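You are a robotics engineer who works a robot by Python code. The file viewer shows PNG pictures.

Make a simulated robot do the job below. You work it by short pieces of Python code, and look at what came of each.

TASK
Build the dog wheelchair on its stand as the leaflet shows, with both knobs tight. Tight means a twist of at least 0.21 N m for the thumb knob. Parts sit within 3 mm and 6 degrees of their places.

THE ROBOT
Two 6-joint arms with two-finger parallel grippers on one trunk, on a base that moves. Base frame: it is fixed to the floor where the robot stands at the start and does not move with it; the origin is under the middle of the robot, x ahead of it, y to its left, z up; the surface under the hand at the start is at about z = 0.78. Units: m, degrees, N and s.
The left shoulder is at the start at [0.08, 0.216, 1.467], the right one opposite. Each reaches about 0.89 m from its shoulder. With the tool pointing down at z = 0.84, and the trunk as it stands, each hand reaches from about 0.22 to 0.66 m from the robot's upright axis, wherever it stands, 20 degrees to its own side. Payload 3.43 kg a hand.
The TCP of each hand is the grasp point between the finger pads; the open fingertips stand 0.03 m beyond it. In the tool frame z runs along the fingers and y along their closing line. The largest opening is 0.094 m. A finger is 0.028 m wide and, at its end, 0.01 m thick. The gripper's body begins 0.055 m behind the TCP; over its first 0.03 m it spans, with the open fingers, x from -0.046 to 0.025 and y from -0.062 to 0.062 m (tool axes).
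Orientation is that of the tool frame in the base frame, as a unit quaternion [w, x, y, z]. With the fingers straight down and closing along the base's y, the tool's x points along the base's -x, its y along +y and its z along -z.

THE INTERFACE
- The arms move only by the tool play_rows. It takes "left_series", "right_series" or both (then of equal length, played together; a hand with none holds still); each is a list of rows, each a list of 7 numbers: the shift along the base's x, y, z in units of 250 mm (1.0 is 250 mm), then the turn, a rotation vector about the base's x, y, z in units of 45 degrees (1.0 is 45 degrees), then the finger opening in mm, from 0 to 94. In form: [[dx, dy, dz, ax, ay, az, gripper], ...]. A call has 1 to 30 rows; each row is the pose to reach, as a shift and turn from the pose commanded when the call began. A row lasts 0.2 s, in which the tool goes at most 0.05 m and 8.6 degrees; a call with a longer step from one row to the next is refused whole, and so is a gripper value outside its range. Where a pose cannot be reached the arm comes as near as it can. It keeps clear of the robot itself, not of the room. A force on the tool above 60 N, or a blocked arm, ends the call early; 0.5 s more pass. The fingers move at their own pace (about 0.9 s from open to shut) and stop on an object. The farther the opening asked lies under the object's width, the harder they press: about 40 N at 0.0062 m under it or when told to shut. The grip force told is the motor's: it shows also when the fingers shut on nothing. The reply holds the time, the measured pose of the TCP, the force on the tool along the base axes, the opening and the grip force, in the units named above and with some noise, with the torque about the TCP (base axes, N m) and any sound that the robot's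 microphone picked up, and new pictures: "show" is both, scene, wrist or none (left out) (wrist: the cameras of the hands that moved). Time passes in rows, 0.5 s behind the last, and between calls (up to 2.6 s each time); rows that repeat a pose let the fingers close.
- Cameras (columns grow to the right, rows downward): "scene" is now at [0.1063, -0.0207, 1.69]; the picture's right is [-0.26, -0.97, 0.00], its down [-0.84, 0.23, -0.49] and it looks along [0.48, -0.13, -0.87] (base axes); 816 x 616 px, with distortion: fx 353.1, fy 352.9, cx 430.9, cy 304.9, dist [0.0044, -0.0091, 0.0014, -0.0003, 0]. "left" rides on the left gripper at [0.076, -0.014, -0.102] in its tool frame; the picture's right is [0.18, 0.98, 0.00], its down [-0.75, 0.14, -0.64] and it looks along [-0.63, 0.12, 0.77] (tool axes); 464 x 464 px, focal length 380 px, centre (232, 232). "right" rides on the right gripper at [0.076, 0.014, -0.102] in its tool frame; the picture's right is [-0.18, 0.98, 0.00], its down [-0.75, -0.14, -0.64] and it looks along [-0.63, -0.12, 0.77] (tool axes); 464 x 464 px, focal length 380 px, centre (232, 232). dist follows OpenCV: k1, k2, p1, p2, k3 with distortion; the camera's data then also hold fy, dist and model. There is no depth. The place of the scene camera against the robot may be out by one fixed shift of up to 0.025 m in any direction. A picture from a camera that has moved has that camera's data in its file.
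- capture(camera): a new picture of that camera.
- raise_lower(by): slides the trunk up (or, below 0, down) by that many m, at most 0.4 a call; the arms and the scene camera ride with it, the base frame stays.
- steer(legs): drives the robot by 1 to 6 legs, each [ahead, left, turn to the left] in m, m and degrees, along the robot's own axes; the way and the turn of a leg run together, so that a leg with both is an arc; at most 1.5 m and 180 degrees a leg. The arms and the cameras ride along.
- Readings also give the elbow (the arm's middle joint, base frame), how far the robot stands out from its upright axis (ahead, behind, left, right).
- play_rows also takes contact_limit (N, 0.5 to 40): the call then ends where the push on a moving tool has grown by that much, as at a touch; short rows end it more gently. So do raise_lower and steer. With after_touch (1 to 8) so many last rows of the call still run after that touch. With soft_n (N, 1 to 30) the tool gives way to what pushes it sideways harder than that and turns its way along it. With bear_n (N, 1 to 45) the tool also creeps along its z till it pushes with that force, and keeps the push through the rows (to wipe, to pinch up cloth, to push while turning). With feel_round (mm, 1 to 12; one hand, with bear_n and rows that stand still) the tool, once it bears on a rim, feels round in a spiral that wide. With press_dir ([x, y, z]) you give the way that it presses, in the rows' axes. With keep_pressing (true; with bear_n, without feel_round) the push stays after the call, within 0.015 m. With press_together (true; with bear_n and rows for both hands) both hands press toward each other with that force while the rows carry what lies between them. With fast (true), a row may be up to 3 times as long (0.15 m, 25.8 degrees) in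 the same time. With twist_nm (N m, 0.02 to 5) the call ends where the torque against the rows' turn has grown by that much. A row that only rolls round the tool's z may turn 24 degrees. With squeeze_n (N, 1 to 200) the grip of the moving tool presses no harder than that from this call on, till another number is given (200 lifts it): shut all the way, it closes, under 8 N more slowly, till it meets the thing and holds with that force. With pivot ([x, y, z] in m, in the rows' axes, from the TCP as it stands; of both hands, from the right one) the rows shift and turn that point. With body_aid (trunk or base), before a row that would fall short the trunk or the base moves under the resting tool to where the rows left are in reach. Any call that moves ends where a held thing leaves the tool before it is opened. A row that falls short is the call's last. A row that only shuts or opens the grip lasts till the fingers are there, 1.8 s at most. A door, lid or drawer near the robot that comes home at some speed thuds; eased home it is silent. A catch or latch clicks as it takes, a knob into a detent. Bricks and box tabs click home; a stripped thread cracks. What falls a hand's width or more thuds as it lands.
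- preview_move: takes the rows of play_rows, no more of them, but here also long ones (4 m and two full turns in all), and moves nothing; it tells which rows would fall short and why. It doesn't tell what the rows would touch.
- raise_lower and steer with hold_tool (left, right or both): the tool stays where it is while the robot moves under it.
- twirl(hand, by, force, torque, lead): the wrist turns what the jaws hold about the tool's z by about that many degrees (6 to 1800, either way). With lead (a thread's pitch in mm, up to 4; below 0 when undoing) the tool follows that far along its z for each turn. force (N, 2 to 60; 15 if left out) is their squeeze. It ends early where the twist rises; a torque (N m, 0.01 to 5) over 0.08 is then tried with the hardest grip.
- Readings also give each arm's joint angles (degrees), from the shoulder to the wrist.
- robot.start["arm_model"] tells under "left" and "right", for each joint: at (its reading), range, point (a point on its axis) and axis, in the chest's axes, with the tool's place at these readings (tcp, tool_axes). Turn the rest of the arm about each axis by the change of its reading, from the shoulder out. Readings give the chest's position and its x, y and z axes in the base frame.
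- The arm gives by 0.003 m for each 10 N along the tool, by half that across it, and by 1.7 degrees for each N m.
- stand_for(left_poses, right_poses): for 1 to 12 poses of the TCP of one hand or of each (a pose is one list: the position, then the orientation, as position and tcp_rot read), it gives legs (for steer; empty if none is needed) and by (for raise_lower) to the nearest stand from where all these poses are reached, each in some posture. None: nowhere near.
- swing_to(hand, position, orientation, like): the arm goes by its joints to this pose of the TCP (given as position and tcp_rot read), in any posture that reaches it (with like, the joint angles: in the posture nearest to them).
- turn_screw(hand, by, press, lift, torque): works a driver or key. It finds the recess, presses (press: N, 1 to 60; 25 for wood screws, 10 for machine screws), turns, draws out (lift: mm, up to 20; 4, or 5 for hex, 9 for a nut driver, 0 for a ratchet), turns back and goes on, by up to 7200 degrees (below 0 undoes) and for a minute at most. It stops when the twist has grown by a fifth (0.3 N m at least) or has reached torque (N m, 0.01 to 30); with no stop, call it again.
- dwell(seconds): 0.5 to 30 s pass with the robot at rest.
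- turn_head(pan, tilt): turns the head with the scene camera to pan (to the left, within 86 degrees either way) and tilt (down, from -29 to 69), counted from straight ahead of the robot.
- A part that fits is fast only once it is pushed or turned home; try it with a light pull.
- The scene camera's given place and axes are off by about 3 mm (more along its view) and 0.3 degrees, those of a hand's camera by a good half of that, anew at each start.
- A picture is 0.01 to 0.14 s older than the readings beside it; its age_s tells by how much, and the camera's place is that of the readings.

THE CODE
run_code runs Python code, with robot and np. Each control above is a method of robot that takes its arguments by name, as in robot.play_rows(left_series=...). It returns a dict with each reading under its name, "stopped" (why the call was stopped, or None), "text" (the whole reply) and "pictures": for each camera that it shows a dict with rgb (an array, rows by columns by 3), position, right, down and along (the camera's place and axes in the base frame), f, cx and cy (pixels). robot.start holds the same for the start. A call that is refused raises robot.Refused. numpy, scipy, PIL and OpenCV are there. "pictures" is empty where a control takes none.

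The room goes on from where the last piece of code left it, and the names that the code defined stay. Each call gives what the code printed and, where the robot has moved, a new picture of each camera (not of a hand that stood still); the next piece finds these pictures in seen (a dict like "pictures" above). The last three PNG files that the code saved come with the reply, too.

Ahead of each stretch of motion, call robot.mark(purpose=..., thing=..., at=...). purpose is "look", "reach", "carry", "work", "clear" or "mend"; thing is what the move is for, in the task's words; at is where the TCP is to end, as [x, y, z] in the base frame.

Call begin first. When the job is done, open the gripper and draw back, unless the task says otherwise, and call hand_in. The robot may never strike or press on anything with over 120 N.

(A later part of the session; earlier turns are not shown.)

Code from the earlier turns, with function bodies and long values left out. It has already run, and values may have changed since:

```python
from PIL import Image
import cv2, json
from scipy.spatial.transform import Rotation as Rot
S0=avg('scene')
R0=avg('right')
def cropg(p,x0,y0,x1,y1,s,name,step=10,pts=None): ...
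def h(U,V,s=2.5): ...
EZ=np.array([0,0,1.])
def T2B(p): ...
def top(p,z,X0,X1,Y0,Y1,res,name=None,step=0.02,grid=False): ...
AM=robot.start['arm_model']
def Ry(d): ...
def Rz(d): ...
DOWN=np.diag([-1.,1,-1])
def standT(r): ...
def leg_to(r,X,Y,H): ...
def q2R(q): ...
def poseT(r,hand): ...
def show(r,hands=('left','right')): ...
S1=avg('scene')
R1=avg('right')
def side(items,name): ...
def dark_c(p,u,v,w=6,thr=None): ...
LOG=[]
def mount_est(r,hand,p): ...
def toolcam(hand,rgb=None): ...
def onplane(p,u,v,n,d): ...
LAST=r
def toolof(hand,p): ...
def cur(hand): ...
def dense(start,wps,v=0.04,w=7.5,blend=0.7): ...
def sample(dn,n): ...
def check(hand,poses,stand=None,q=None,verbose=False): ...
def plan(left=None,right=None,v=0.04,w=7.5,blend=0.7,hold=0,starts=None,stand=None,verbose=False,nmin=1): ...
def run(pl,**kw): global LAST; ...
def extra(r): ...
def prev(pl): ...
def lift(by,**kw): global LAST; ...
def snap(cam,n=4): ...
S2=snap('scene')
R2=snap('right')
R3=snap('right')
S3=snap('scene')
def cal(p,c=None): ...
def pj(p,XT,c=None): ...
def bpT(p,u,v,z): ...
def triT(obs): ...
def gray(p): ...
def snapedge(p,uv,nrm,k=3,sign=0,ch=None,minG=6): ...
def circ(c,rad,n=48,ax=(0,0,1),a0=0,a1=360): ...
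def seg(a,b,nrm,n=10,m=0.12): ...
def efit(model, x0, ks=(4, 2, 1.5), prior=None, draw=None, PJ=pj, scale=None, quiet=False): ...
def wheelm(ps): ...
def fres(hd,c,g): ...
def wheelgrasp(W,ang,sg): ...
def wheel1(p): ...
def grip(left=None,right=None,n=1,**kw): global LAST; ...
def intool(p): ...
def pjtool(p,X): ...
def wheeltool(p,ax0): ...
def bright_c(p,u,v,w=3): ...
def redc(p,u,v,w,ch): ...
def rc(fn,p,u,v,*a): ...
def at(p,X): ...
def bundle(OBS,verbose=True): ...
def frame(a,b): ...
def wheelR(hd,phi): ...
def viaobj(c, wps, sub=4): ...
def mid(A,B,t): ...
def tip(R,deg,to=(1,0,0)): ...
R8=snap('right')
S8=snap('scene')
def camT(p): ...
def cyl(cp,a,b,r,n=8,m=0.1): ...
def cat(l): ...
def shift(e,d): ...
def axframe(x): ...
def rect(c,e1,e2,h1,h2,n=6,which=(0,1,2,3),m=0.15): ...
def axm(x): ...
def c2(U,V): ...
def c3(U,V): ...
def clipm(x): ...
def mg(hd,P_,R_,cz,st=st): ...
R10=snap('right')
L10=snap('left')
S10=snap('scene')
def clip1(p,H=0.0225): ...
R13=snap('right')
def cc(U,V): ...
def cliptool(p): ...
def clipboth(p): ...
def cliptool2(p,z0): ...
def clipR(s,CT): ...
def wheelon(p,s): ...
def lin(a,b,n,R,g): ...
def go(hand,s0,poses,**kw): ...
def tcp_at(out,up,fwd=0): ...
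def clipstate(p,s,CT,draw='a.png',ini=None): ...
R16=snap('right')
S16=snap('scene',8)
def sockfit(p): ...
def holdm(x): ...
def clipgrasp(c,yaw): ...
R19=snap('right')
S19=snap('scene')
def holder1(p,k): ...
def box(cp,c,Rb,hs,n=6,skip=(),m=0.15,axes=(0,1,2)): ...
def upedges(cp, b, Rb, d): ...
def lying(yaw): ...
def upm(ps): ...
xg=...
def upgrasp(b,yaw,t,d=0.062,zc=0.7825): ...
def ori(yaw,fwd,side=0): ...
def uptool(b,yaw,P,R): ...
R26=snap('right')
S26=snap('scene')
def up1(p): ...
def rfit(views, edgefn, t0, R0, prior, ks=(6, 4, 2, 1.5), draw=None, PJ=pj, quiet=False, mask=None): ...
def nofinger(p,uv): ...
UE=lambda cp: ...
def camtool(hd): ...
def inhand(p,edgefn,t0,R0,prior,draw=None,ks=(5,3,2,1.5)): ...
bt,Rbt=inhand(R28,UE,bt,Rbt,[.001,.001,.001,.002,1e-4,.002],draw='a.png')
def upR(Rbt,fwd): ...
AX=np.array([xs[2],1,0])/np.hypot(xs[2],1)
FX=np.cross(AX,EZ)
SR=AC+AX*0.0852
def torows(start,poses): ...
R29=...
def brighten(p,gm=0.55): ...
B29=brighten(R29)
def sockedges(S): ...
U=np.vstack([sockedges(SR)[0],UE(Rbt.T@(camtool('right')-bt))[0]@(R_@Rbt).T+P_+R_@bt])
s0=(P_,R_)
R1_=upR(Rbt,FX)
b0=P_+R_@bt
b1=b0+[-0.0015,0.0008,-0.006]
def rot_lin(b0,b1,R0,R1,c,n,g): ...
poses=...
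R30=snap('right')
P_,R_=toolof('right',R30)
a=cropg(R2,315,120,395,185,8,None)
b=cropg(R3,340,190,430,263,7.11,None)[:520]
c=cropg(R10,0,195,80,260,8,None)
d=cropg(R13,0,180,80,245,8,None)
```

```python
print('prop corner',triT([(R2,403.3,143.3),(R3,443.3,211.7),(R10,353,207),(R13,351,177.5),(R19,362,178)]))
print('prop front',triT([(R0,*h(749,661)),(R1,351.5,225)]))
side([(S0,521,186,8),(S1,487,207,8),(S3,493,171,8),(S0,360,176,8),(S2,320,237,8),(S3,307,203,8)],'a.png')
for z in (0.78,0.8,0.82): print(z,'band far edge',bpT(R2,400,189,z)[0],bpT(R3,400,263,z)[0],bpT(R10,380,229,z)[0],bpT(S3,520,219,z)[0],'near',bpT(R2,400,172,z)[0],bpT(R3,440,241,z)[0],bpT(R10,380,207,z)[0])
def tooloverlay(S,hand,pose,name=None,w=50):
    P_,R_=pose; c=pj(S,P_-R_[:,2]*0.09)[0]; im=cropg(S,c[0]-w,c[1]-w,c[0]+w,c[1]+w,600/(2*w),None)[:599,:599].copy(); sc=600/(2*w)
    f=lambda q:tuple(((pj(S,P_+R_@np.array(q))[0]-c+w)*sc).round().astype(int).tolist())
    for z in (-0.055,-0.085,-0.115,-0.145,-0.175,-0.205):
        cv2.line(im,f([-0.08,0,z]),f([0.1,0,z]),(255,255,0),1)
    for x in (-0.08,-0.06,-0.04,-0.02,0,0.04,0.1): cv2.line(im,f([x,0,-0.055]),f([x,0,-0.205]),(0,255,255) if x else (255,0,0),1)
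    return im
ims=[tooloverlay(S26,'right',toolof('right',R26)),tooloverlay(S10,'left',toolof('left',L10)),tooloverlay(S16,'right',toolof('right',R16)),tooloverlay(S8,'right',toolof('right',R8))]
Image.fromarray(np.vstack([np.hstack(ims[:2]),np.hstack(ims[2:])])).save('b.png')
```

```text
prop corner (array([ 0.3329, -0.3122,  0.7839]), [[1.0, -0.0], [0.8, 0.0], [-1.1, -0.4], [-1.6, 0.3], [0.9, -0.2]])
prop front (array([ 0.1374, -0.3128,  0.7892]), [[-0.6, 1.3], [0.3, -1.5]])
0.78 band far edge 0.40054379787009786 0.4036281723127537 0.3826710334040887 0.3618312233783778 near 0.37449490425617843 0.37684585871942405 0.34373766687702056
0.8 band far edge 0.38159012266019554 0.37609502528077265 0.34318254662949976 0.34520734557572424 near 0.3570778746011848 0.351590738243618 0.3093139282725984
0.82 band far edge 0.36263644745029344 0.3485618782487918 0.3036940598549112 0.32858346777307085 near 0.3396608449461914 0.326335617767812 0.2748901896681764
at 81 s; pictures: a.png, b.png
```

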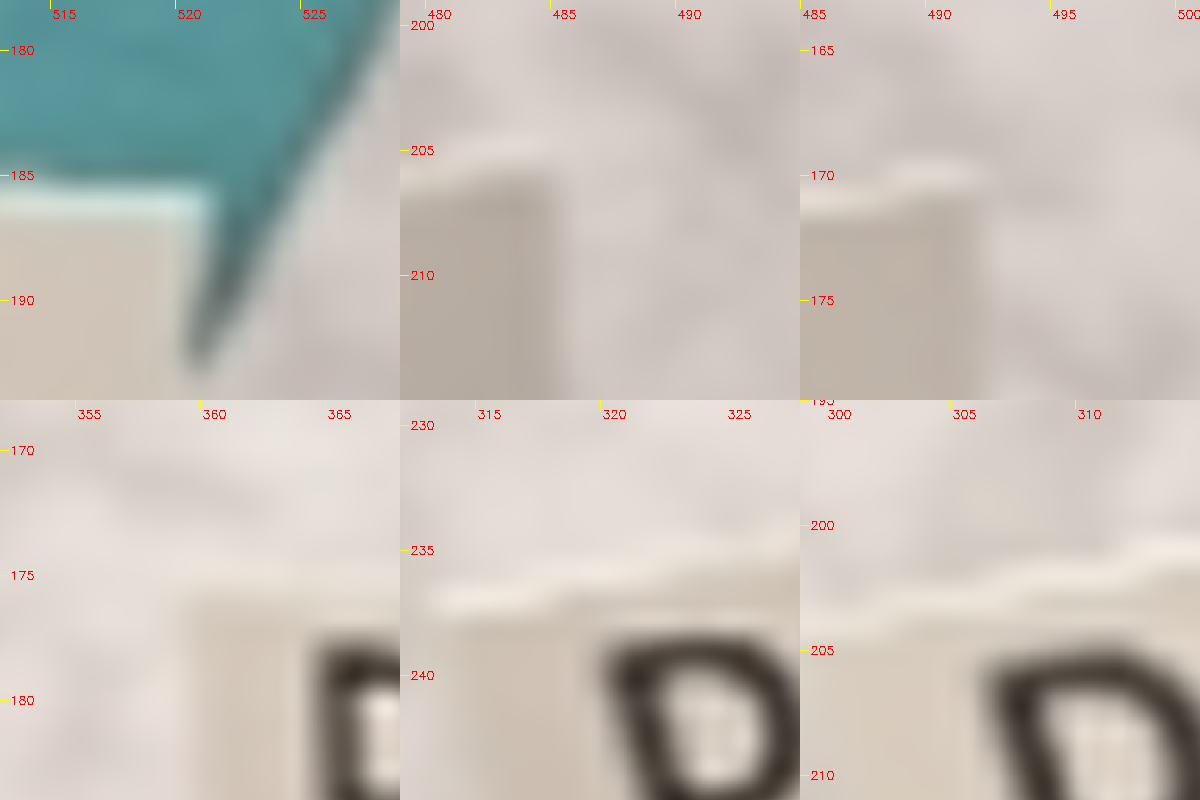

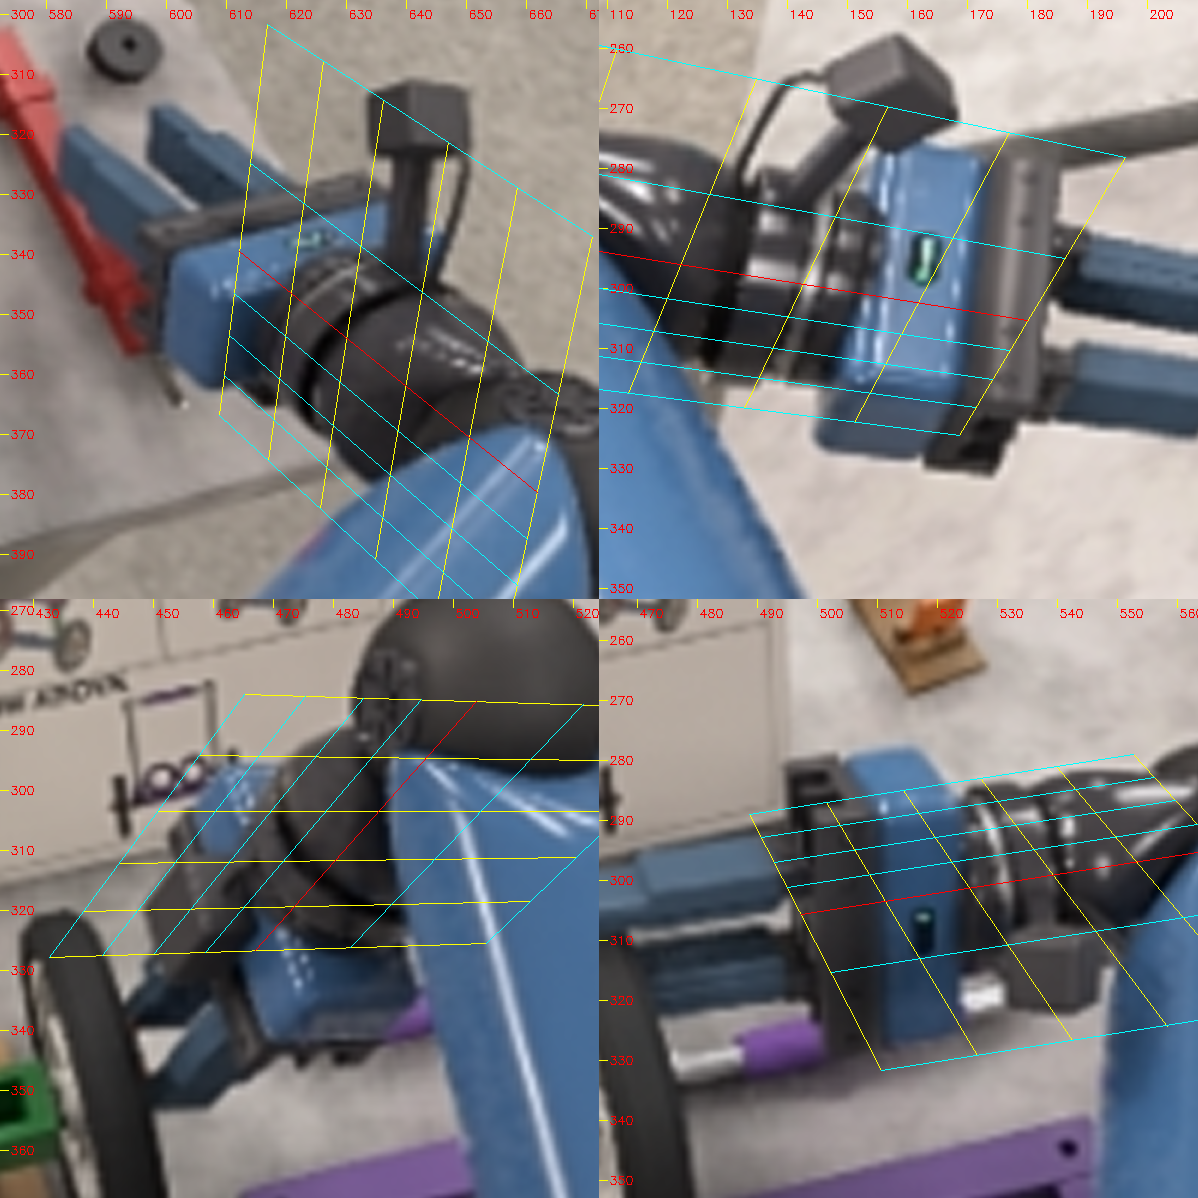

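```python
print('leaflet top',triT([(S0,521.4,185.7),(S1,485,205),(S3,492,170)]),triT([(S0,359.5,175),(S2,313.3,237.2),(S3,298,204.3)])[0])
def railedges(cp,d):
    # frame: origin at the hole's centre on the block's underside, x along the rail, z up
    xb,xf,hw,H,hh,rt,zt,xp,he,ze0,ze1,rp,zp=d; I=np.eye(3); X,Y,Z=I
    L=box(cp,[(xb+xf)/2,0,H/2],I,[(xf-xb)/2,hw,H/2],n=8)+[rect([0,0,H],X,Y,hh,hh,n=6)]
    L+=cyl(cp,[xf+0.015,0,zt],[xp-0.02,0,zt],rt,16)+box(cp,[xp,0,(ze0+ze1)/2],I,[he,he,(ze1-ze0)/2],n=4,m=0.25)
    return cat(L)
RD=np.array([-0.014,0.038,0.013,0.028,0.0086,0.006,0.014,0.225,0.01,0.005,0.023,0.004,0.045])
RP=[R2,R3,R10,R13,R19,S0,S26]
def railm(ps,t0,R0):
    cps=[R0.T@(camT(p)-t0) for p in ps]; msk=[nofinger(p,pj(p,railedges(cp,RD)[0]@R0.T+t0)) for p,cp in zip(ps,cps)]
    def m(x):
        R=cv2.Rodrigues(np.array(x[3:6]))[0]@R0; E=x[19:].reshape(-1,3); o=[]
        for p,cp,k,e in zip(ps,cps,msk,E):
            a=railedges(cp,RD+x[6:19]); o.append((p,(a[0][k]@R.T+t0+x[:3]+e,a[1][k]@R.T,a[2][k]@R.T),0,None))
        return o
    return m
t0=np.array([0.3275,-0.3545,0.78]);R0r=Rz(-92.5)@Ry(1.3)
x=efit(railm(RP,t0,R0r),np.zeros(19+21),ks=(5,3,2,1.5),prior=np.r_[.004,.004,.0005,.01,.01,.03,[.002]*13,[.001]*21],scale=0.001,draw='a.png')
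RRt=t0+x[:3];RRR=cv2.Rodrigues(np.array(x[3:6]))[0]@R0r; RD1=RD+x[6:19]; print(RRt,Rot.from_matrix(RRR).as_euler('ZYX',degrees=True),(RD1*1000).round(1),(x[19:]*1000).round(1))
```

```text
leaflet top (array([ 0.2896, -0.3111,  1.0485]), [[-0.1, 0.2], [0.0, -0.0], [0.0, -0.2]]) [0.2984 0.1091 1.0427]
  fit n 623 median|res| 0.16
[ 0.3295 -0.3539  0.7805] [-90.6554   0.5347   0.301 ] [-13.3  40.   13.4  25.6   8.5   6.6   6.6 231.2   9.6   0.4  13.9   4.   45. ] [ -0.2  -0.6  -0.2   0.2   0.    0.8  40.7   2.8 -28.1   0.4   0.8   0.2  -0.6  -0.9   0.8   0.7   0.3   0.   -0.3  -0.1   0. ]
at 81 s; pictures: none, as the robot has not moved
```

```python
RD=np.array([-0.0133,0.040,0.0133,0.026,0.0085,0.0063,0.0068,0.231,0.0097,0.0,0.014,0.004,0.04])
t0=np.array([0.3295,-0.3539,0.78]);R0r=Rz(-90.7); RP=[R2,R3,R13,R10,S0,S26]
x=efit(railm(RP,t0,R0r),np.zeros(19+18),ks=(3,2,1.5),prior=np.r_[.004,.004,.0003,.002,.005,.03,[.001]*13,[.0008]*18],scale=0.001,draw='a.png')
RRt=t0+x[:3];RRR=cv2.Rodrigues(np.array(x[3:6]))[0]@R0r; RD1=RD+x[6:19]; print(RRt,Rot.from_matrix(RRR).as_euler('ZYX',degrees=True),(RD1*1000).round(1),(x[19:]*1000).round(1))
Image.open('a.png').resize((960,1440)).save('b.png')
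RD=RD1
RE=lambda cp: railedges(cp,RD)
LRt,LRR=rfit([(p,camT(p)) for p in (S26,S10,S19)],RE,[-0.047,0.4365,0.78],Rz(-100.5),[.004,.004,.0003,.002,.005,.03],ks=(3,2,1.5)); print(LRt,Rot.from_matrix(LRR).as_euler('ZYX',degrees=True))
print('peg',triT([(S0,592.3,242.8),(S1,553,237),(S26,*bright_c(S26,*at(S26,[0.327,-0.585,0.82]),3))]))
```

```text
fit n 560 median|res| 0.15
[ 0.3297 -0.354   0.7801] [-91.0408   0.0335   0.1349] [-13.3  40.1  13.4  25.5   8.5   6.5   6.5 230.5   9.6   0.2  13.5   4.   40. ] [-0.2 -0.5 -0.  -0.6 -0.3  1.8  0.6  0.8 -0.1 -0.3  0.3  2.7  0.9  0.2  0.1  0.  -0.2  0. ]
  fit n 354 median|res| 0.19
  shift mm [1.  0.9 0.2] turn deg [0.31 0.93 0.13]
[-0.046   0.4374  0.7802] [-100.3699    0.1403   -0.9686]
peg (array([ 0.3206, -0.5819,  0.8188]), [[-0.1, -0.1], [0.6, -0.7], [-0.4, 0.9]])
at 81 s; pictures: a.png, b.png
```

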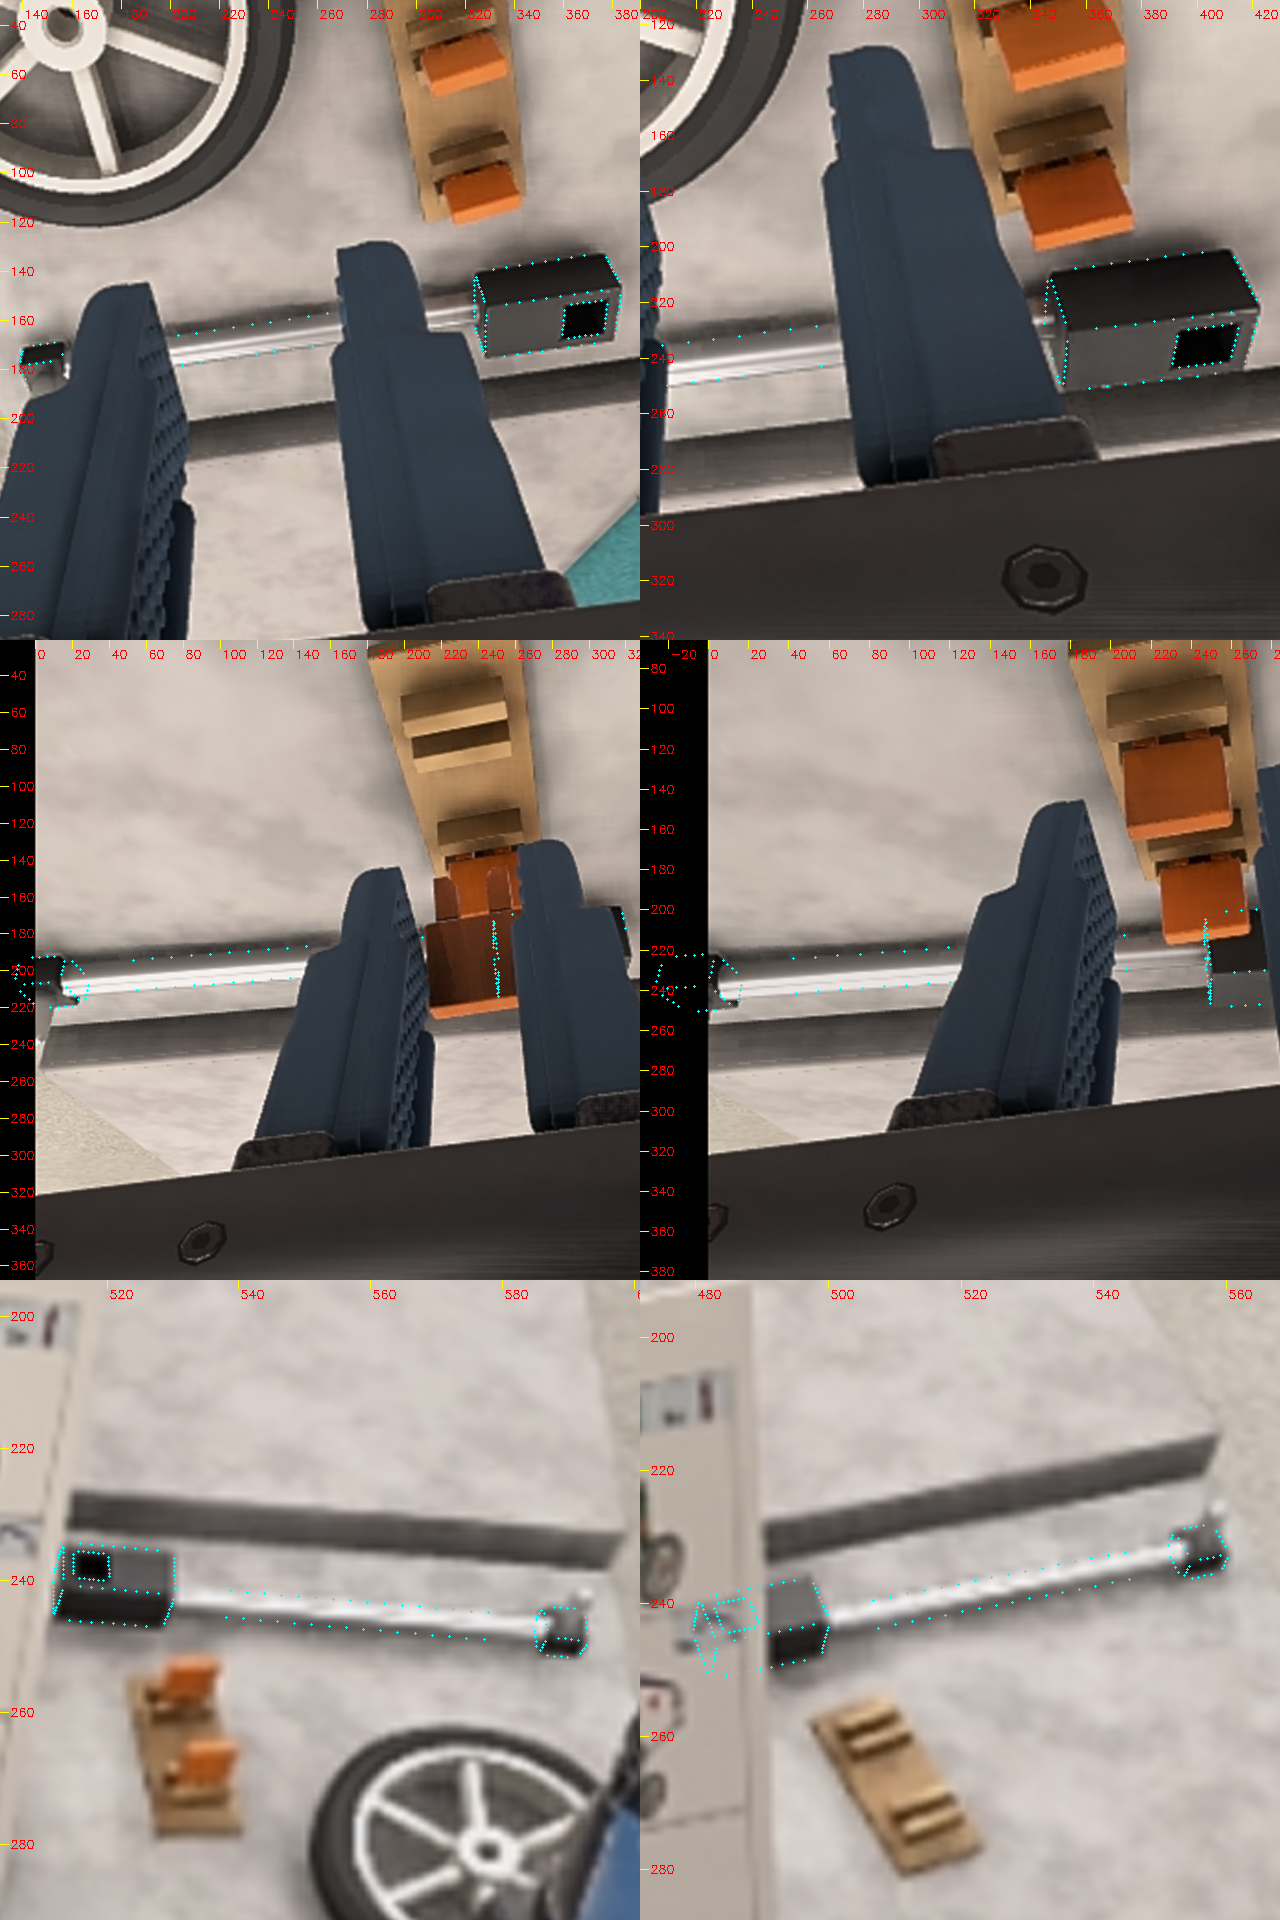

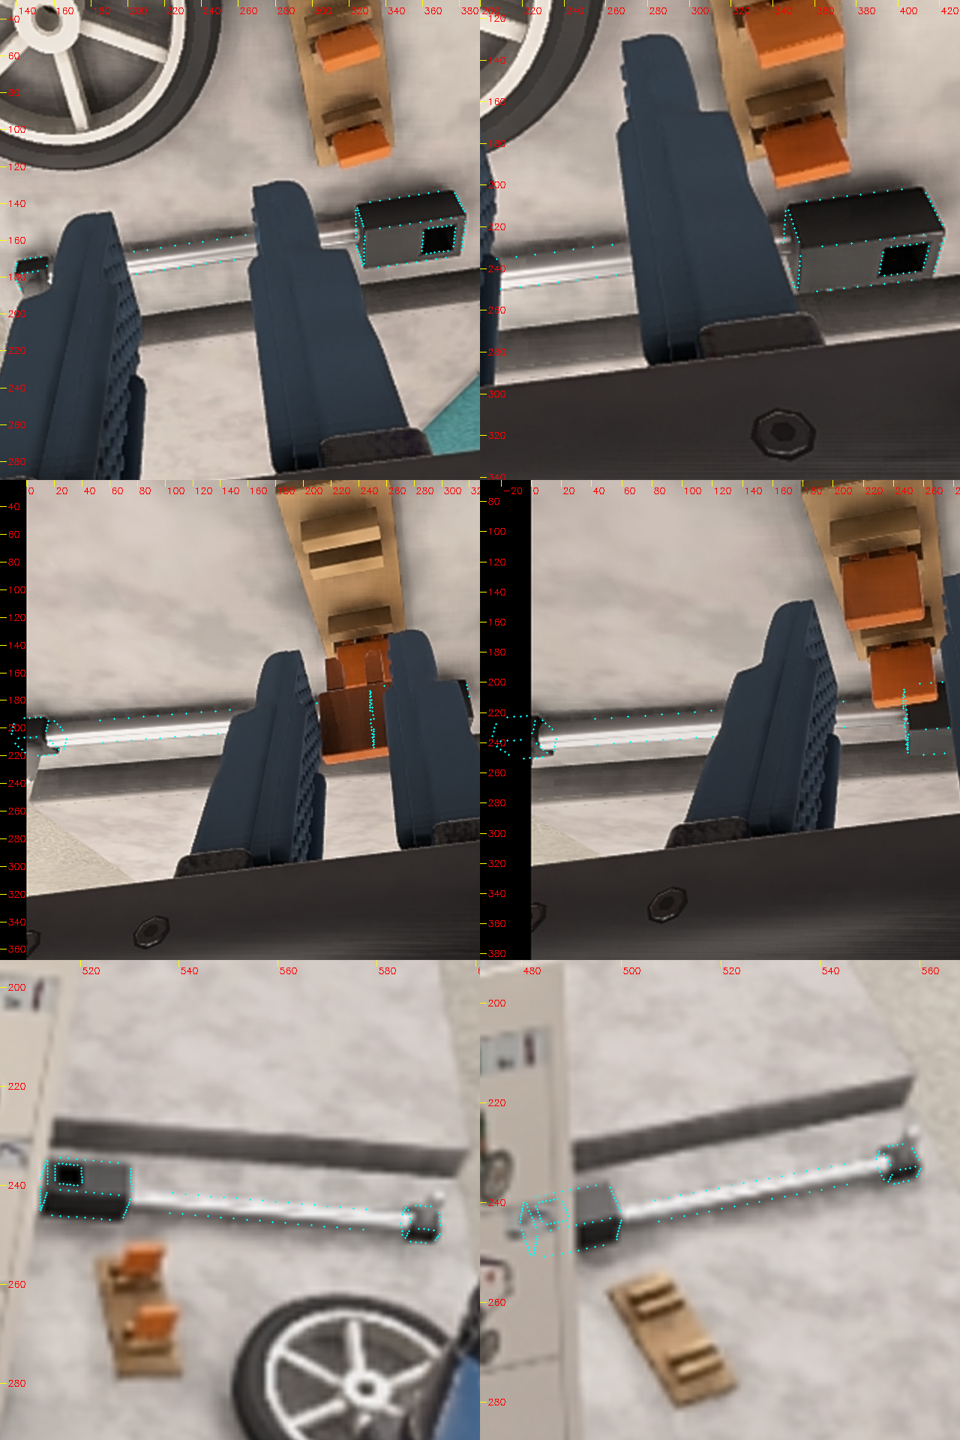

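```python
def railgrasp(t,Rr,tilt,camfront,d=0.025):
    yaw=np.degrees(np.arctan2(Rr[1,0],Rr[0,0])); R=Rz(yaw)@Ry(-tilt)@Rz(180 if camfront else 0)@DOWN
    tipc=np.array([t[0],t[1],0.783+0.014*abs(np.sin(np.radians(tilt)))])+Rz(yaw)[:,0]*d
    return tipc-R[:,2]*0.03,R
pRR,RRg=railgrasp(RRt,RRR,-6,True); TG,DG=35,0.099
pG,RG_=upgrasp([0.3114,0.1406],xg[3],TG,DG,zc=0.7828); print(pRR,pG)
def dist(hd,P_,R_,st):
    sh=np.array([st[0],st[1],st[3]])+Rz(st[2])@np.array(AM[hd]['point'][1]); return round(float(np.linalg.norm(P_-R_[:,2]*0.205-sh)),3)
for X in (-0.38,-0.37,-0.36):
    for cz in (1.2,1.24,1.28):
        st=(X,0.003,0.6,cz); print(X,cz,dist('left',pG,RG_,st),mg('left',pG+[0,0,0.06],RG_,cz,st),dist('right',pRR,RRg,st),mg('right',pRR+[0,-0.03,0.06],RRg,cz,st))
robot.mark(purpose='clear',thing='red upright',at=list(T2B([-0.04,0.05,0.985])))
r=grip(right=21)
R31=snap('right'); s0=toolof('right',R31); sL=cur('left')
DX,DZ=0.045,0.19
wr_=[(s0[0]+[-0.024,0,0.010],s0[1],21,0.014),(s0[0]+[-0.028,-0.05,0.025],s0[1],24,0.03),([0.0,-0.12,1.005],ori(18,28,0),30),([0.11,-0.33,1.03],ori(55,16,2),38),([0.2,-0.42,1.05],ori(78,6,5),42),(pRR+[-DX,-0.03,0.055+DZ],RRg,42)]
wl_=[(pG+[-DX,0.01,0.055+DZ],RG_,29.3)]
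pl=plan(left=wl_,right=wr_,starts={'right':s0,'left':sL},v=0.045,verbose=False); prev(pl)
print(np.array([p for p,R,g in pl['right'][1]])[:8])
```

```text
[ 0.3292 -0.3822  0.8143] [0.3093 0.2453 0.8154]
-0.38 1.2 0.663 7.3 0.68 17.6
-0.38 1.24 0.677 12.6 0.692 -
-0.38 1.28 0.693 19.3 0.706 -
-0.37 1.2 0.654 5.3 0.671 13.3
-0.37 1.24 0.668 10.5 0.683 20.5
-0.37 1.28 0.684 16.5 0.697 -
-0.36 1.2 0.644 3.6 0.662 10.1
-0.36 1.24 0.659 8.6 0.674 16.5
-0.36 1.28 0.675 14.3 0.688 25.0
t 81.3 stopped None stand [-0.4094  0.0031  0.7     1.4212]
  right [-0.0199  0.0886  0.9604] z [ 0.535 -0.003 -0.845] x [-0.845  0.006 -0.535] F [-0.1 -0.4 -0.1] M [ 0.02 -0.07  0.01] w 0.0211 0.1 q [-56.3, 2.0, 0.0, 108.0, -26.7, -90.9, 52.3]
right joints allow a turn about the tool's z of: [120.0, -220.0]
 check left rows 20 min margin 5.1 max step 1.0 elbow z 1.16 unreach [] end q [  14.   48.    0.   52.   36. -106.   85.]
 check right rows 20 min margin 2.9 max step 18.9 elbow z 1.06 unreach [] end q [  21.   59.    0.   37.    6.  -98. -108.]
every row is in reach
[[-0.0237  0.0882  0.9634]
 [-0.0345  0.0864  0.9684]
 [-0.0426  0.0751  0.9748]
 [-0.0449  0.0503  0.9822]
 [-0.0399  0.0162  0.9887]
 [-0.029  -0.0236  0.9938]
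 [-0.0166 -0.0646  0.9986]
 [-0.0031 -0.1053  1.0033]]
at 81 s; pictures: scene, right
```

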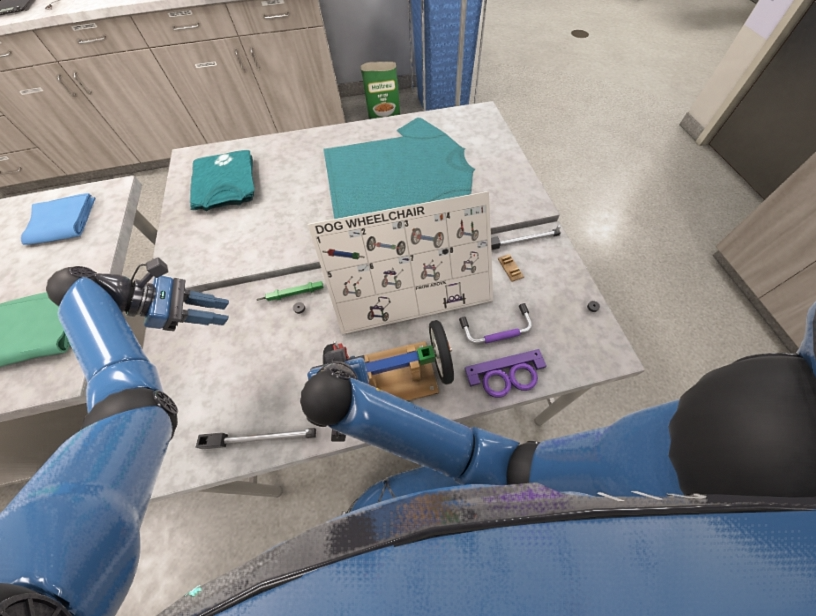

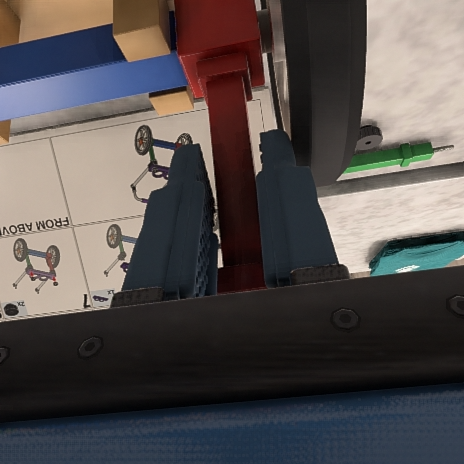

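```python
print('feet',[bpT(S26,u,v,0.0).round(2) for u,v in ((272,495),(536,422))],'base front',bpT(S26,430,459,0.3).round(2),bpT(S26,430,459,0.0).round(2))
DX,DZ=0.048,0.205
wr_=[(s0[0]+[-0.029,0,0.012],s0[1],21,0.011),(s0[0]+[-0.031,-0.05,0.025],s0[1],24,0.025),([0.0,-0.12,1.005],ori(18,28,0),30),([0.11,-0.33,1.03],ori(55,16,2),38),([0.2,-0.42,1.055],ori(78,6,5),42),(pRR+[-DX,-0.03,0.05+DZ],RRg,42,0.035)]
wl_=[(pG+[-DX,0.01,0.05+DZ],RG_,29.3)]
pl=plan(left=wl_,right=wr_,starts={'right':s0,'left':sL},v=0.04,blend=0.5)
print(np.array([p-s0[0] for p,R,g in pl['right'][1]])[:6])
t=robot.preview_move(**{hd+'_series':torows(pl[hd][0],pl[hd][1]) for hd in pl})['text']; print(t)
if t.startswith('every'):
    robot.mark(purpose='reach',thing='green upright and right side rail',at=list(T2B(pG)))
    r=run(pl)
    S32=snap('scene');R32=snap('right');L32=snap('left')
```

```text
feet [array([-0.09,  0.6 ,  0.  ]), array([-0.1 , -0.56,  0.  ])] base front [-0.16 -0.05  0.3 ] [-0.12 -0.06  0.  ]
 check left rows 23 min margin 5.0 max step 1.0 elbow z 1.16 unreach [] end q [  14.   48.    0.   55.   36. -108.   86.]
 check right rows 23 min margin 2.6 max step 15.0 elbow z 1.06 unreach [] end q [  21.   58.    0.   40.    6. -101. -108.]
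[[-0.0033  0.      0.0014]
 [-0.0122 -0.      0.0051]
 [-0.0219 -0.0005  0.0092]
 [-0.0284 -0.0089  0.0139]
 [-0.0301 -0.0302  0.0198]
 [-0.0275 -0.0571  0.0253]]
right hand would fall short: row 2 (row 2: the arm would meet the robot's body; short by 0.008 m and 0.0 degrees; another posture of the arm reaches the last pose; with body_aid the robot looks for a place from which the rows are in reach)
at 81 s; pictures: scene
```

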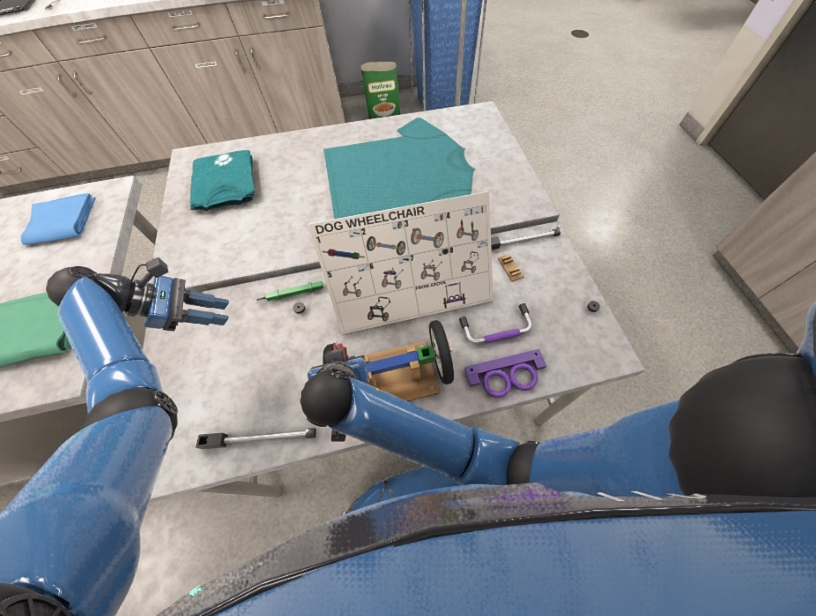

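```python
ct=np.array([-0.014,0,0.03]); c0=s0[0]+s0[1]@ct; Ra=Ry(6.5)@s0[1]
wr_=[(c0+[-0.026,0,0.008]-Ra@ct,Ra,21,0.010),(c0+[-0.028,-0.05,0.022]-Ra@ct,Ra,24,0.025),([0.0,-0.12,1.005],ori(18,26,0),30),([0.11,-0.33,1.03],ori(55,16,2),38),([0.2,-0.42,1.055],ori(78,6,5),42),(pRR+[-DX,-0.03,0.05+DZ],RRg,42,0.035)]
pl=plan(left=wl_,right=wr_,starts={'right':s0,'left':sL},v=0.04,blend=0.5)
print(np.array([np.r_[p+R@ct-c0,p+R@np.array([-0.046,0,-0.055])] for p,R,g in pl['right'][1]])[:6])
t=robot.preview_move(**{hd+'_series':torows(pl[hd][0],pl[hd][1]) for hd in pl})['text']; print(t)
if t.startswith('every'):
    robot.mark(purpose='reach',thing='green upright and right side rail',at=list(T2B(pG)))
    r=run(pl)
    S32=snap('scene');R32=snap('right');L32=snap('left')
```

```text
check left rows 22 min margin 5.0 max step 1.0 elbow z 1.16 unreach [] end q [  14.   48.    0.   55.   36. -108.   86.]
 check right rows 22 min margin 2.5 max step 15.4 elbow z 1.06 unreach [] end q [  21.   58.    0.   40.    6. -101. -108.]
[[-0.0033  0.      0.001  -0.0124  0.0881  1.0341]
 [-0.0123 -0.      0.0038 -0.0179  0.0881  1.0374]
 [-0.0216 -0.0016  0.0071 -0.0236  0.0866  1.0412]
 [-0.0264 -0.0155  0.0123 -0.0267  0.0726  1.0466]
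 [-0.027  -0.0395  0.0188 -0.0272  0.0487  1.0531]
 [-0.0217 -0.0704  0.0243 -0.0219  0.0191  1.0586]]
every row is in reach
t 87.1 stopped None stand [-0.4094  0.003   0.6     1.4213]
  left [0.2608 0.2526 1.0714] z [ 0.007 -0.573 -0.82 ] x [ 0.014 -0.82   0.573] F [-0.5 -0.3 -0.2] M [ 0.02 -0.05 -0.01] w 0.0293 0.0 q [14.0, 47.3, 0.0, 56.0, 36.1, -108.6, 86.7]
  right [ 0.2824 -0.4127  1.0691] z [ 0.003  0.104 -0.995] x [-0.024 -0.994 -0.104] F [ 0.1  0.1 -1. ] M [-0.   -0.02 -0.01] w 0.0422 0.1 q [20.4, 58.1, 0.0, 41.0, 5.7, -100.9, -107.6]
left joints allow a turn about the tool's z of: [250.0, -80.0] | right joints allow a turn about the tool's z of: [280.0, -60.0]
at 87 s; pictures: scene, right, left
```

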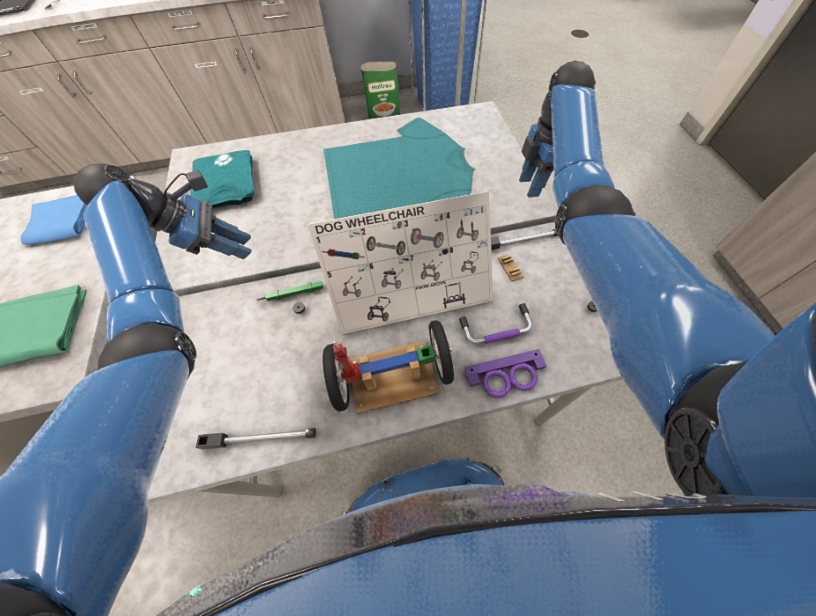

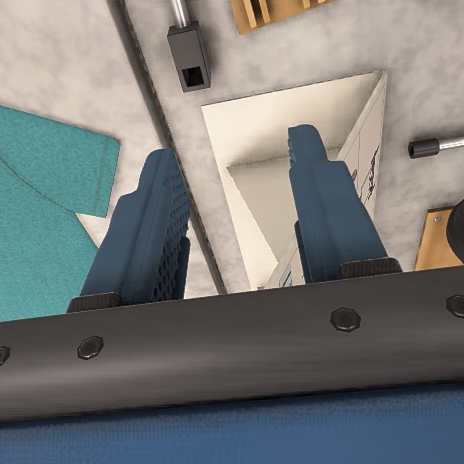

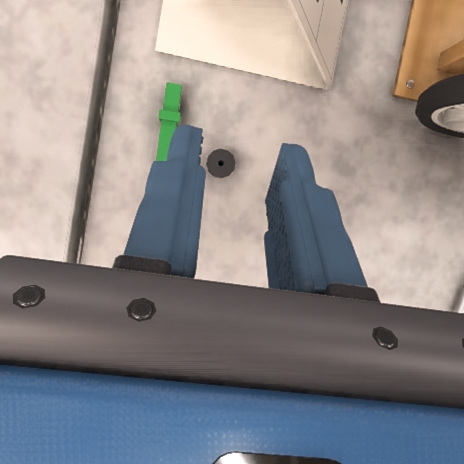

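```python
def drive(X,Y,H=None):
    global LAST
    H=standT(LAST)[2] if H is None else H
    leg=leg_to(LAST,X,Y,H); print(leg); r=robot.steer(legs=[leg]); LAST=r; LOG.append(r); show(r); print(extra(r)); return r
r=drive(-0.4094+DX,0.003)
pr_=poseT(r,'right')[0]
if not r['stopped'] and pr_[1]<-0.40 and abs(pr_[0]-pRR[0])<0.02:
    r=lift(-DZ)
    S33=snap('scene');R33=snap('right');L33=snap('left')
    bg,Rbg=rfit([(L33,camT(L33))],UE,[0.3114,0.1406,0.7908],lying(xg[3]),[.004,.004,.0008,1e-4,1e-4,.02],draw='a.png',mask=nofinger); print(bg)
    tr,Rr=rfit([(R33,camT(R33))],RE,RRt,Rz(-91.04),[.004,.004,.0008,1e-4,1e-4,.02],draw='b.png',mask=nofinger); print(tr)
```

```text
[0.04798090115358469, -0.0005246458797451207, 0.0]
t 88.8 stopped None stand [-0.3616 -0.0024  0.5     1.4212]
  left [0.3114 0.2521 1.0698] z [ 0.007 -0.573 -0.82 ] x [ 0.014 -0.82   0.573] F [ 0.6 -0.2  0.1] M [-0.01  0.02 -0.01] w 0.0293 0.1 q [14.0, 47.3, 0.0, 56.0, 36.1, -108.7, 86.7]
  right [ 0.333  -0.414   1.0699] z [-0.     0.103 -0.995] x [-0.023 -0.994 -0.103] F [ 0.1  0.  -0.5] M [-0.01  0.02  0.  ] w 0.0422 0.1 q [20.4, 58.2, 0.0, 40.8, 5.7, -100.8, -107.6]

t 91.9 stopped None stand [-0.3618 -0.0024  0.5     1.2181]
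  left [0.3091 0.2527 0.8669] z [ 0.009 -0.572 -0.82 ] x [ 0.014 -0.82   0.572] F [-0.2 -0.9  0.1] M [0.01 0.   0.03] w 0.0293 0.0 q [14.1, 47.2, 0.0, 55.7, 36.0, -108.4, 86.4]
  right [ 0.3297 -0.414   0.8667] z [ 0.003  0.104 -0.995] x [-0.022 -0.994 -0.104] F [-0.9  0.   0.4] M [-0.    0.04 -0.05] w 0.0422 0.2 q [20.4, 58.0, 0.0, 40.8, 5.7, -100.6, -107.6]

  fit n 98 median|res| 0.30
  shift mm [-0.1  0.2 -0.6] turn deg [0.   0.   0.05]
[0.3113 0.1408 0.7902]
  fit n 82 median|res| 0.32
  shift mm [-1.1 -0.8  3.1] turn deg [-0.    0.   -0.31]
[ 0.3286 -0.3548  0.7831]
at 92 s; pictures: scene, right, left, a.png, b.png
```

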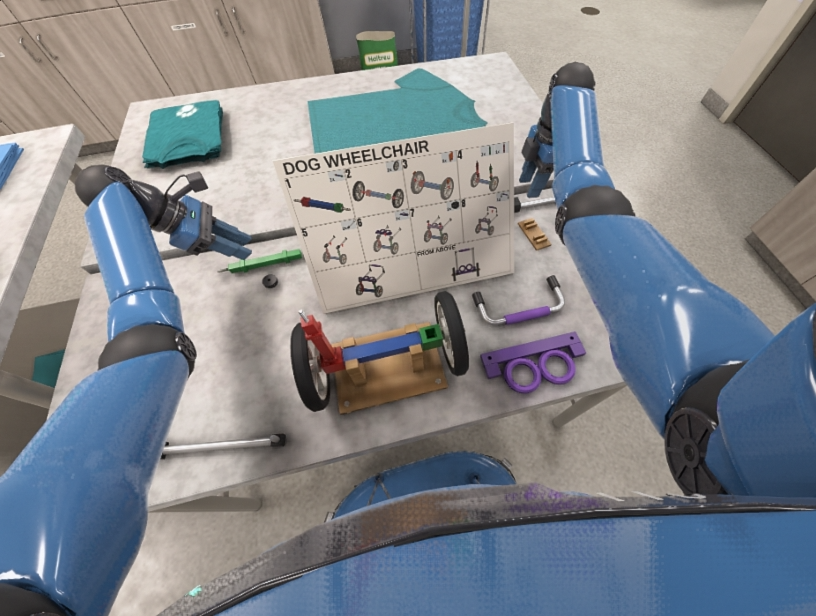

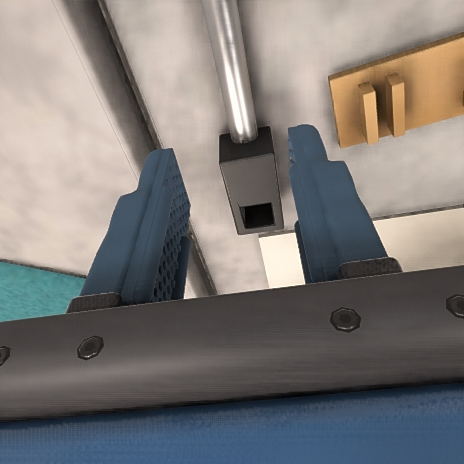

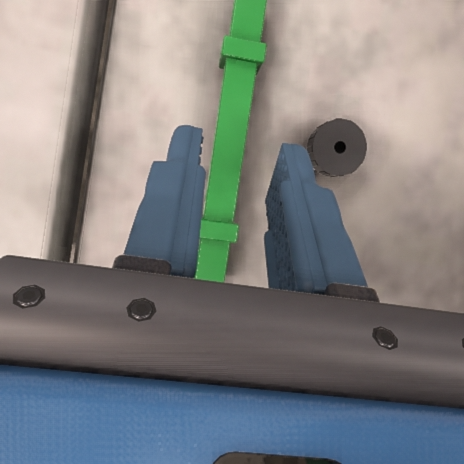

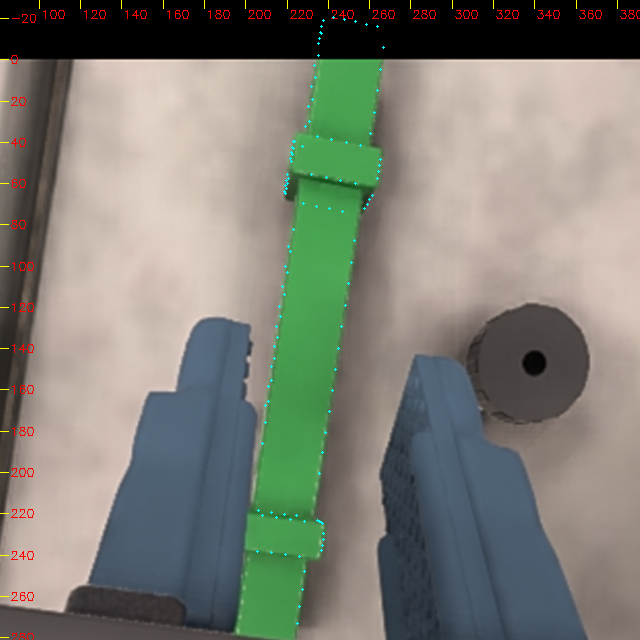

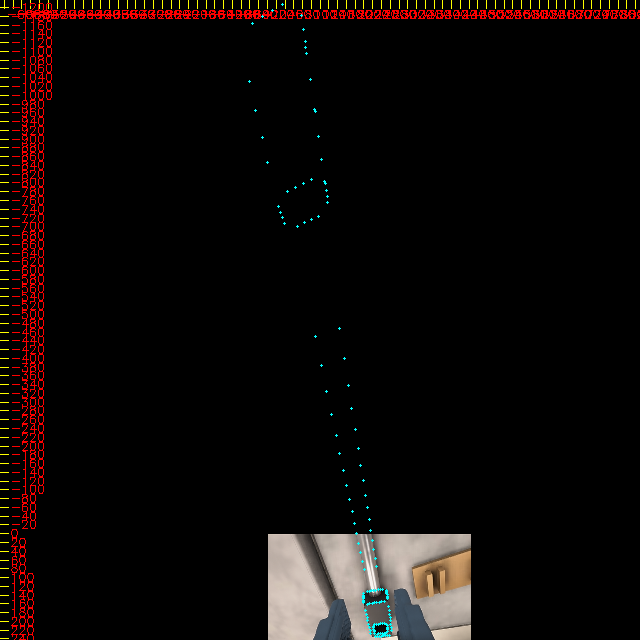

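```python
_nf=nofinger
def nofinger(p,uv):
    H,W=p['rgb'].shape[:2]; return _nf(p,uv)&(uv[:,0]>0)&(uv[:,0]<W)&(uv[:,1]>0)&(uv[:,1]<H)
t0=RRt.copy();R0r=Rz(-91.04); RP=[R33,R32,R2,R3]
x=efit(railm(RP,t0,R0r),np.zeros(19+12),ks=(3,2,1.5),prior=np.r_[.002,.002,.0003,.001,.001,.01,[.001]*13,[.001]*12],scale=0.001,draw='a.png')
print(t0+x[:3],np.degrees(x[3:6]),((RD+x[6:19])*1000).round(1),(x[19:]*1000).round(1)); print(toolof('right',R33)[0],toolof('left',L33)[0])
```

```text
fit n 411 median|res| 0.15
[ 0.3295 -0.3539  0.7801] [-0.041   0.0289 -0.1483] [-13.3  39.9  13.7  25.2   8.7   6.3   6.  230.3  10.    0.7  14.1   4.   40. ] [-0.8  0.7  1.7  0.5  1.9  0.1  0.8 -0.5 -0.7 -0.6 -0.7  2.3]
[ 0.3305 -0.413   0.8679] [0.3086 0.2538 0.8668]
at 92 s; pictures: a.png
```

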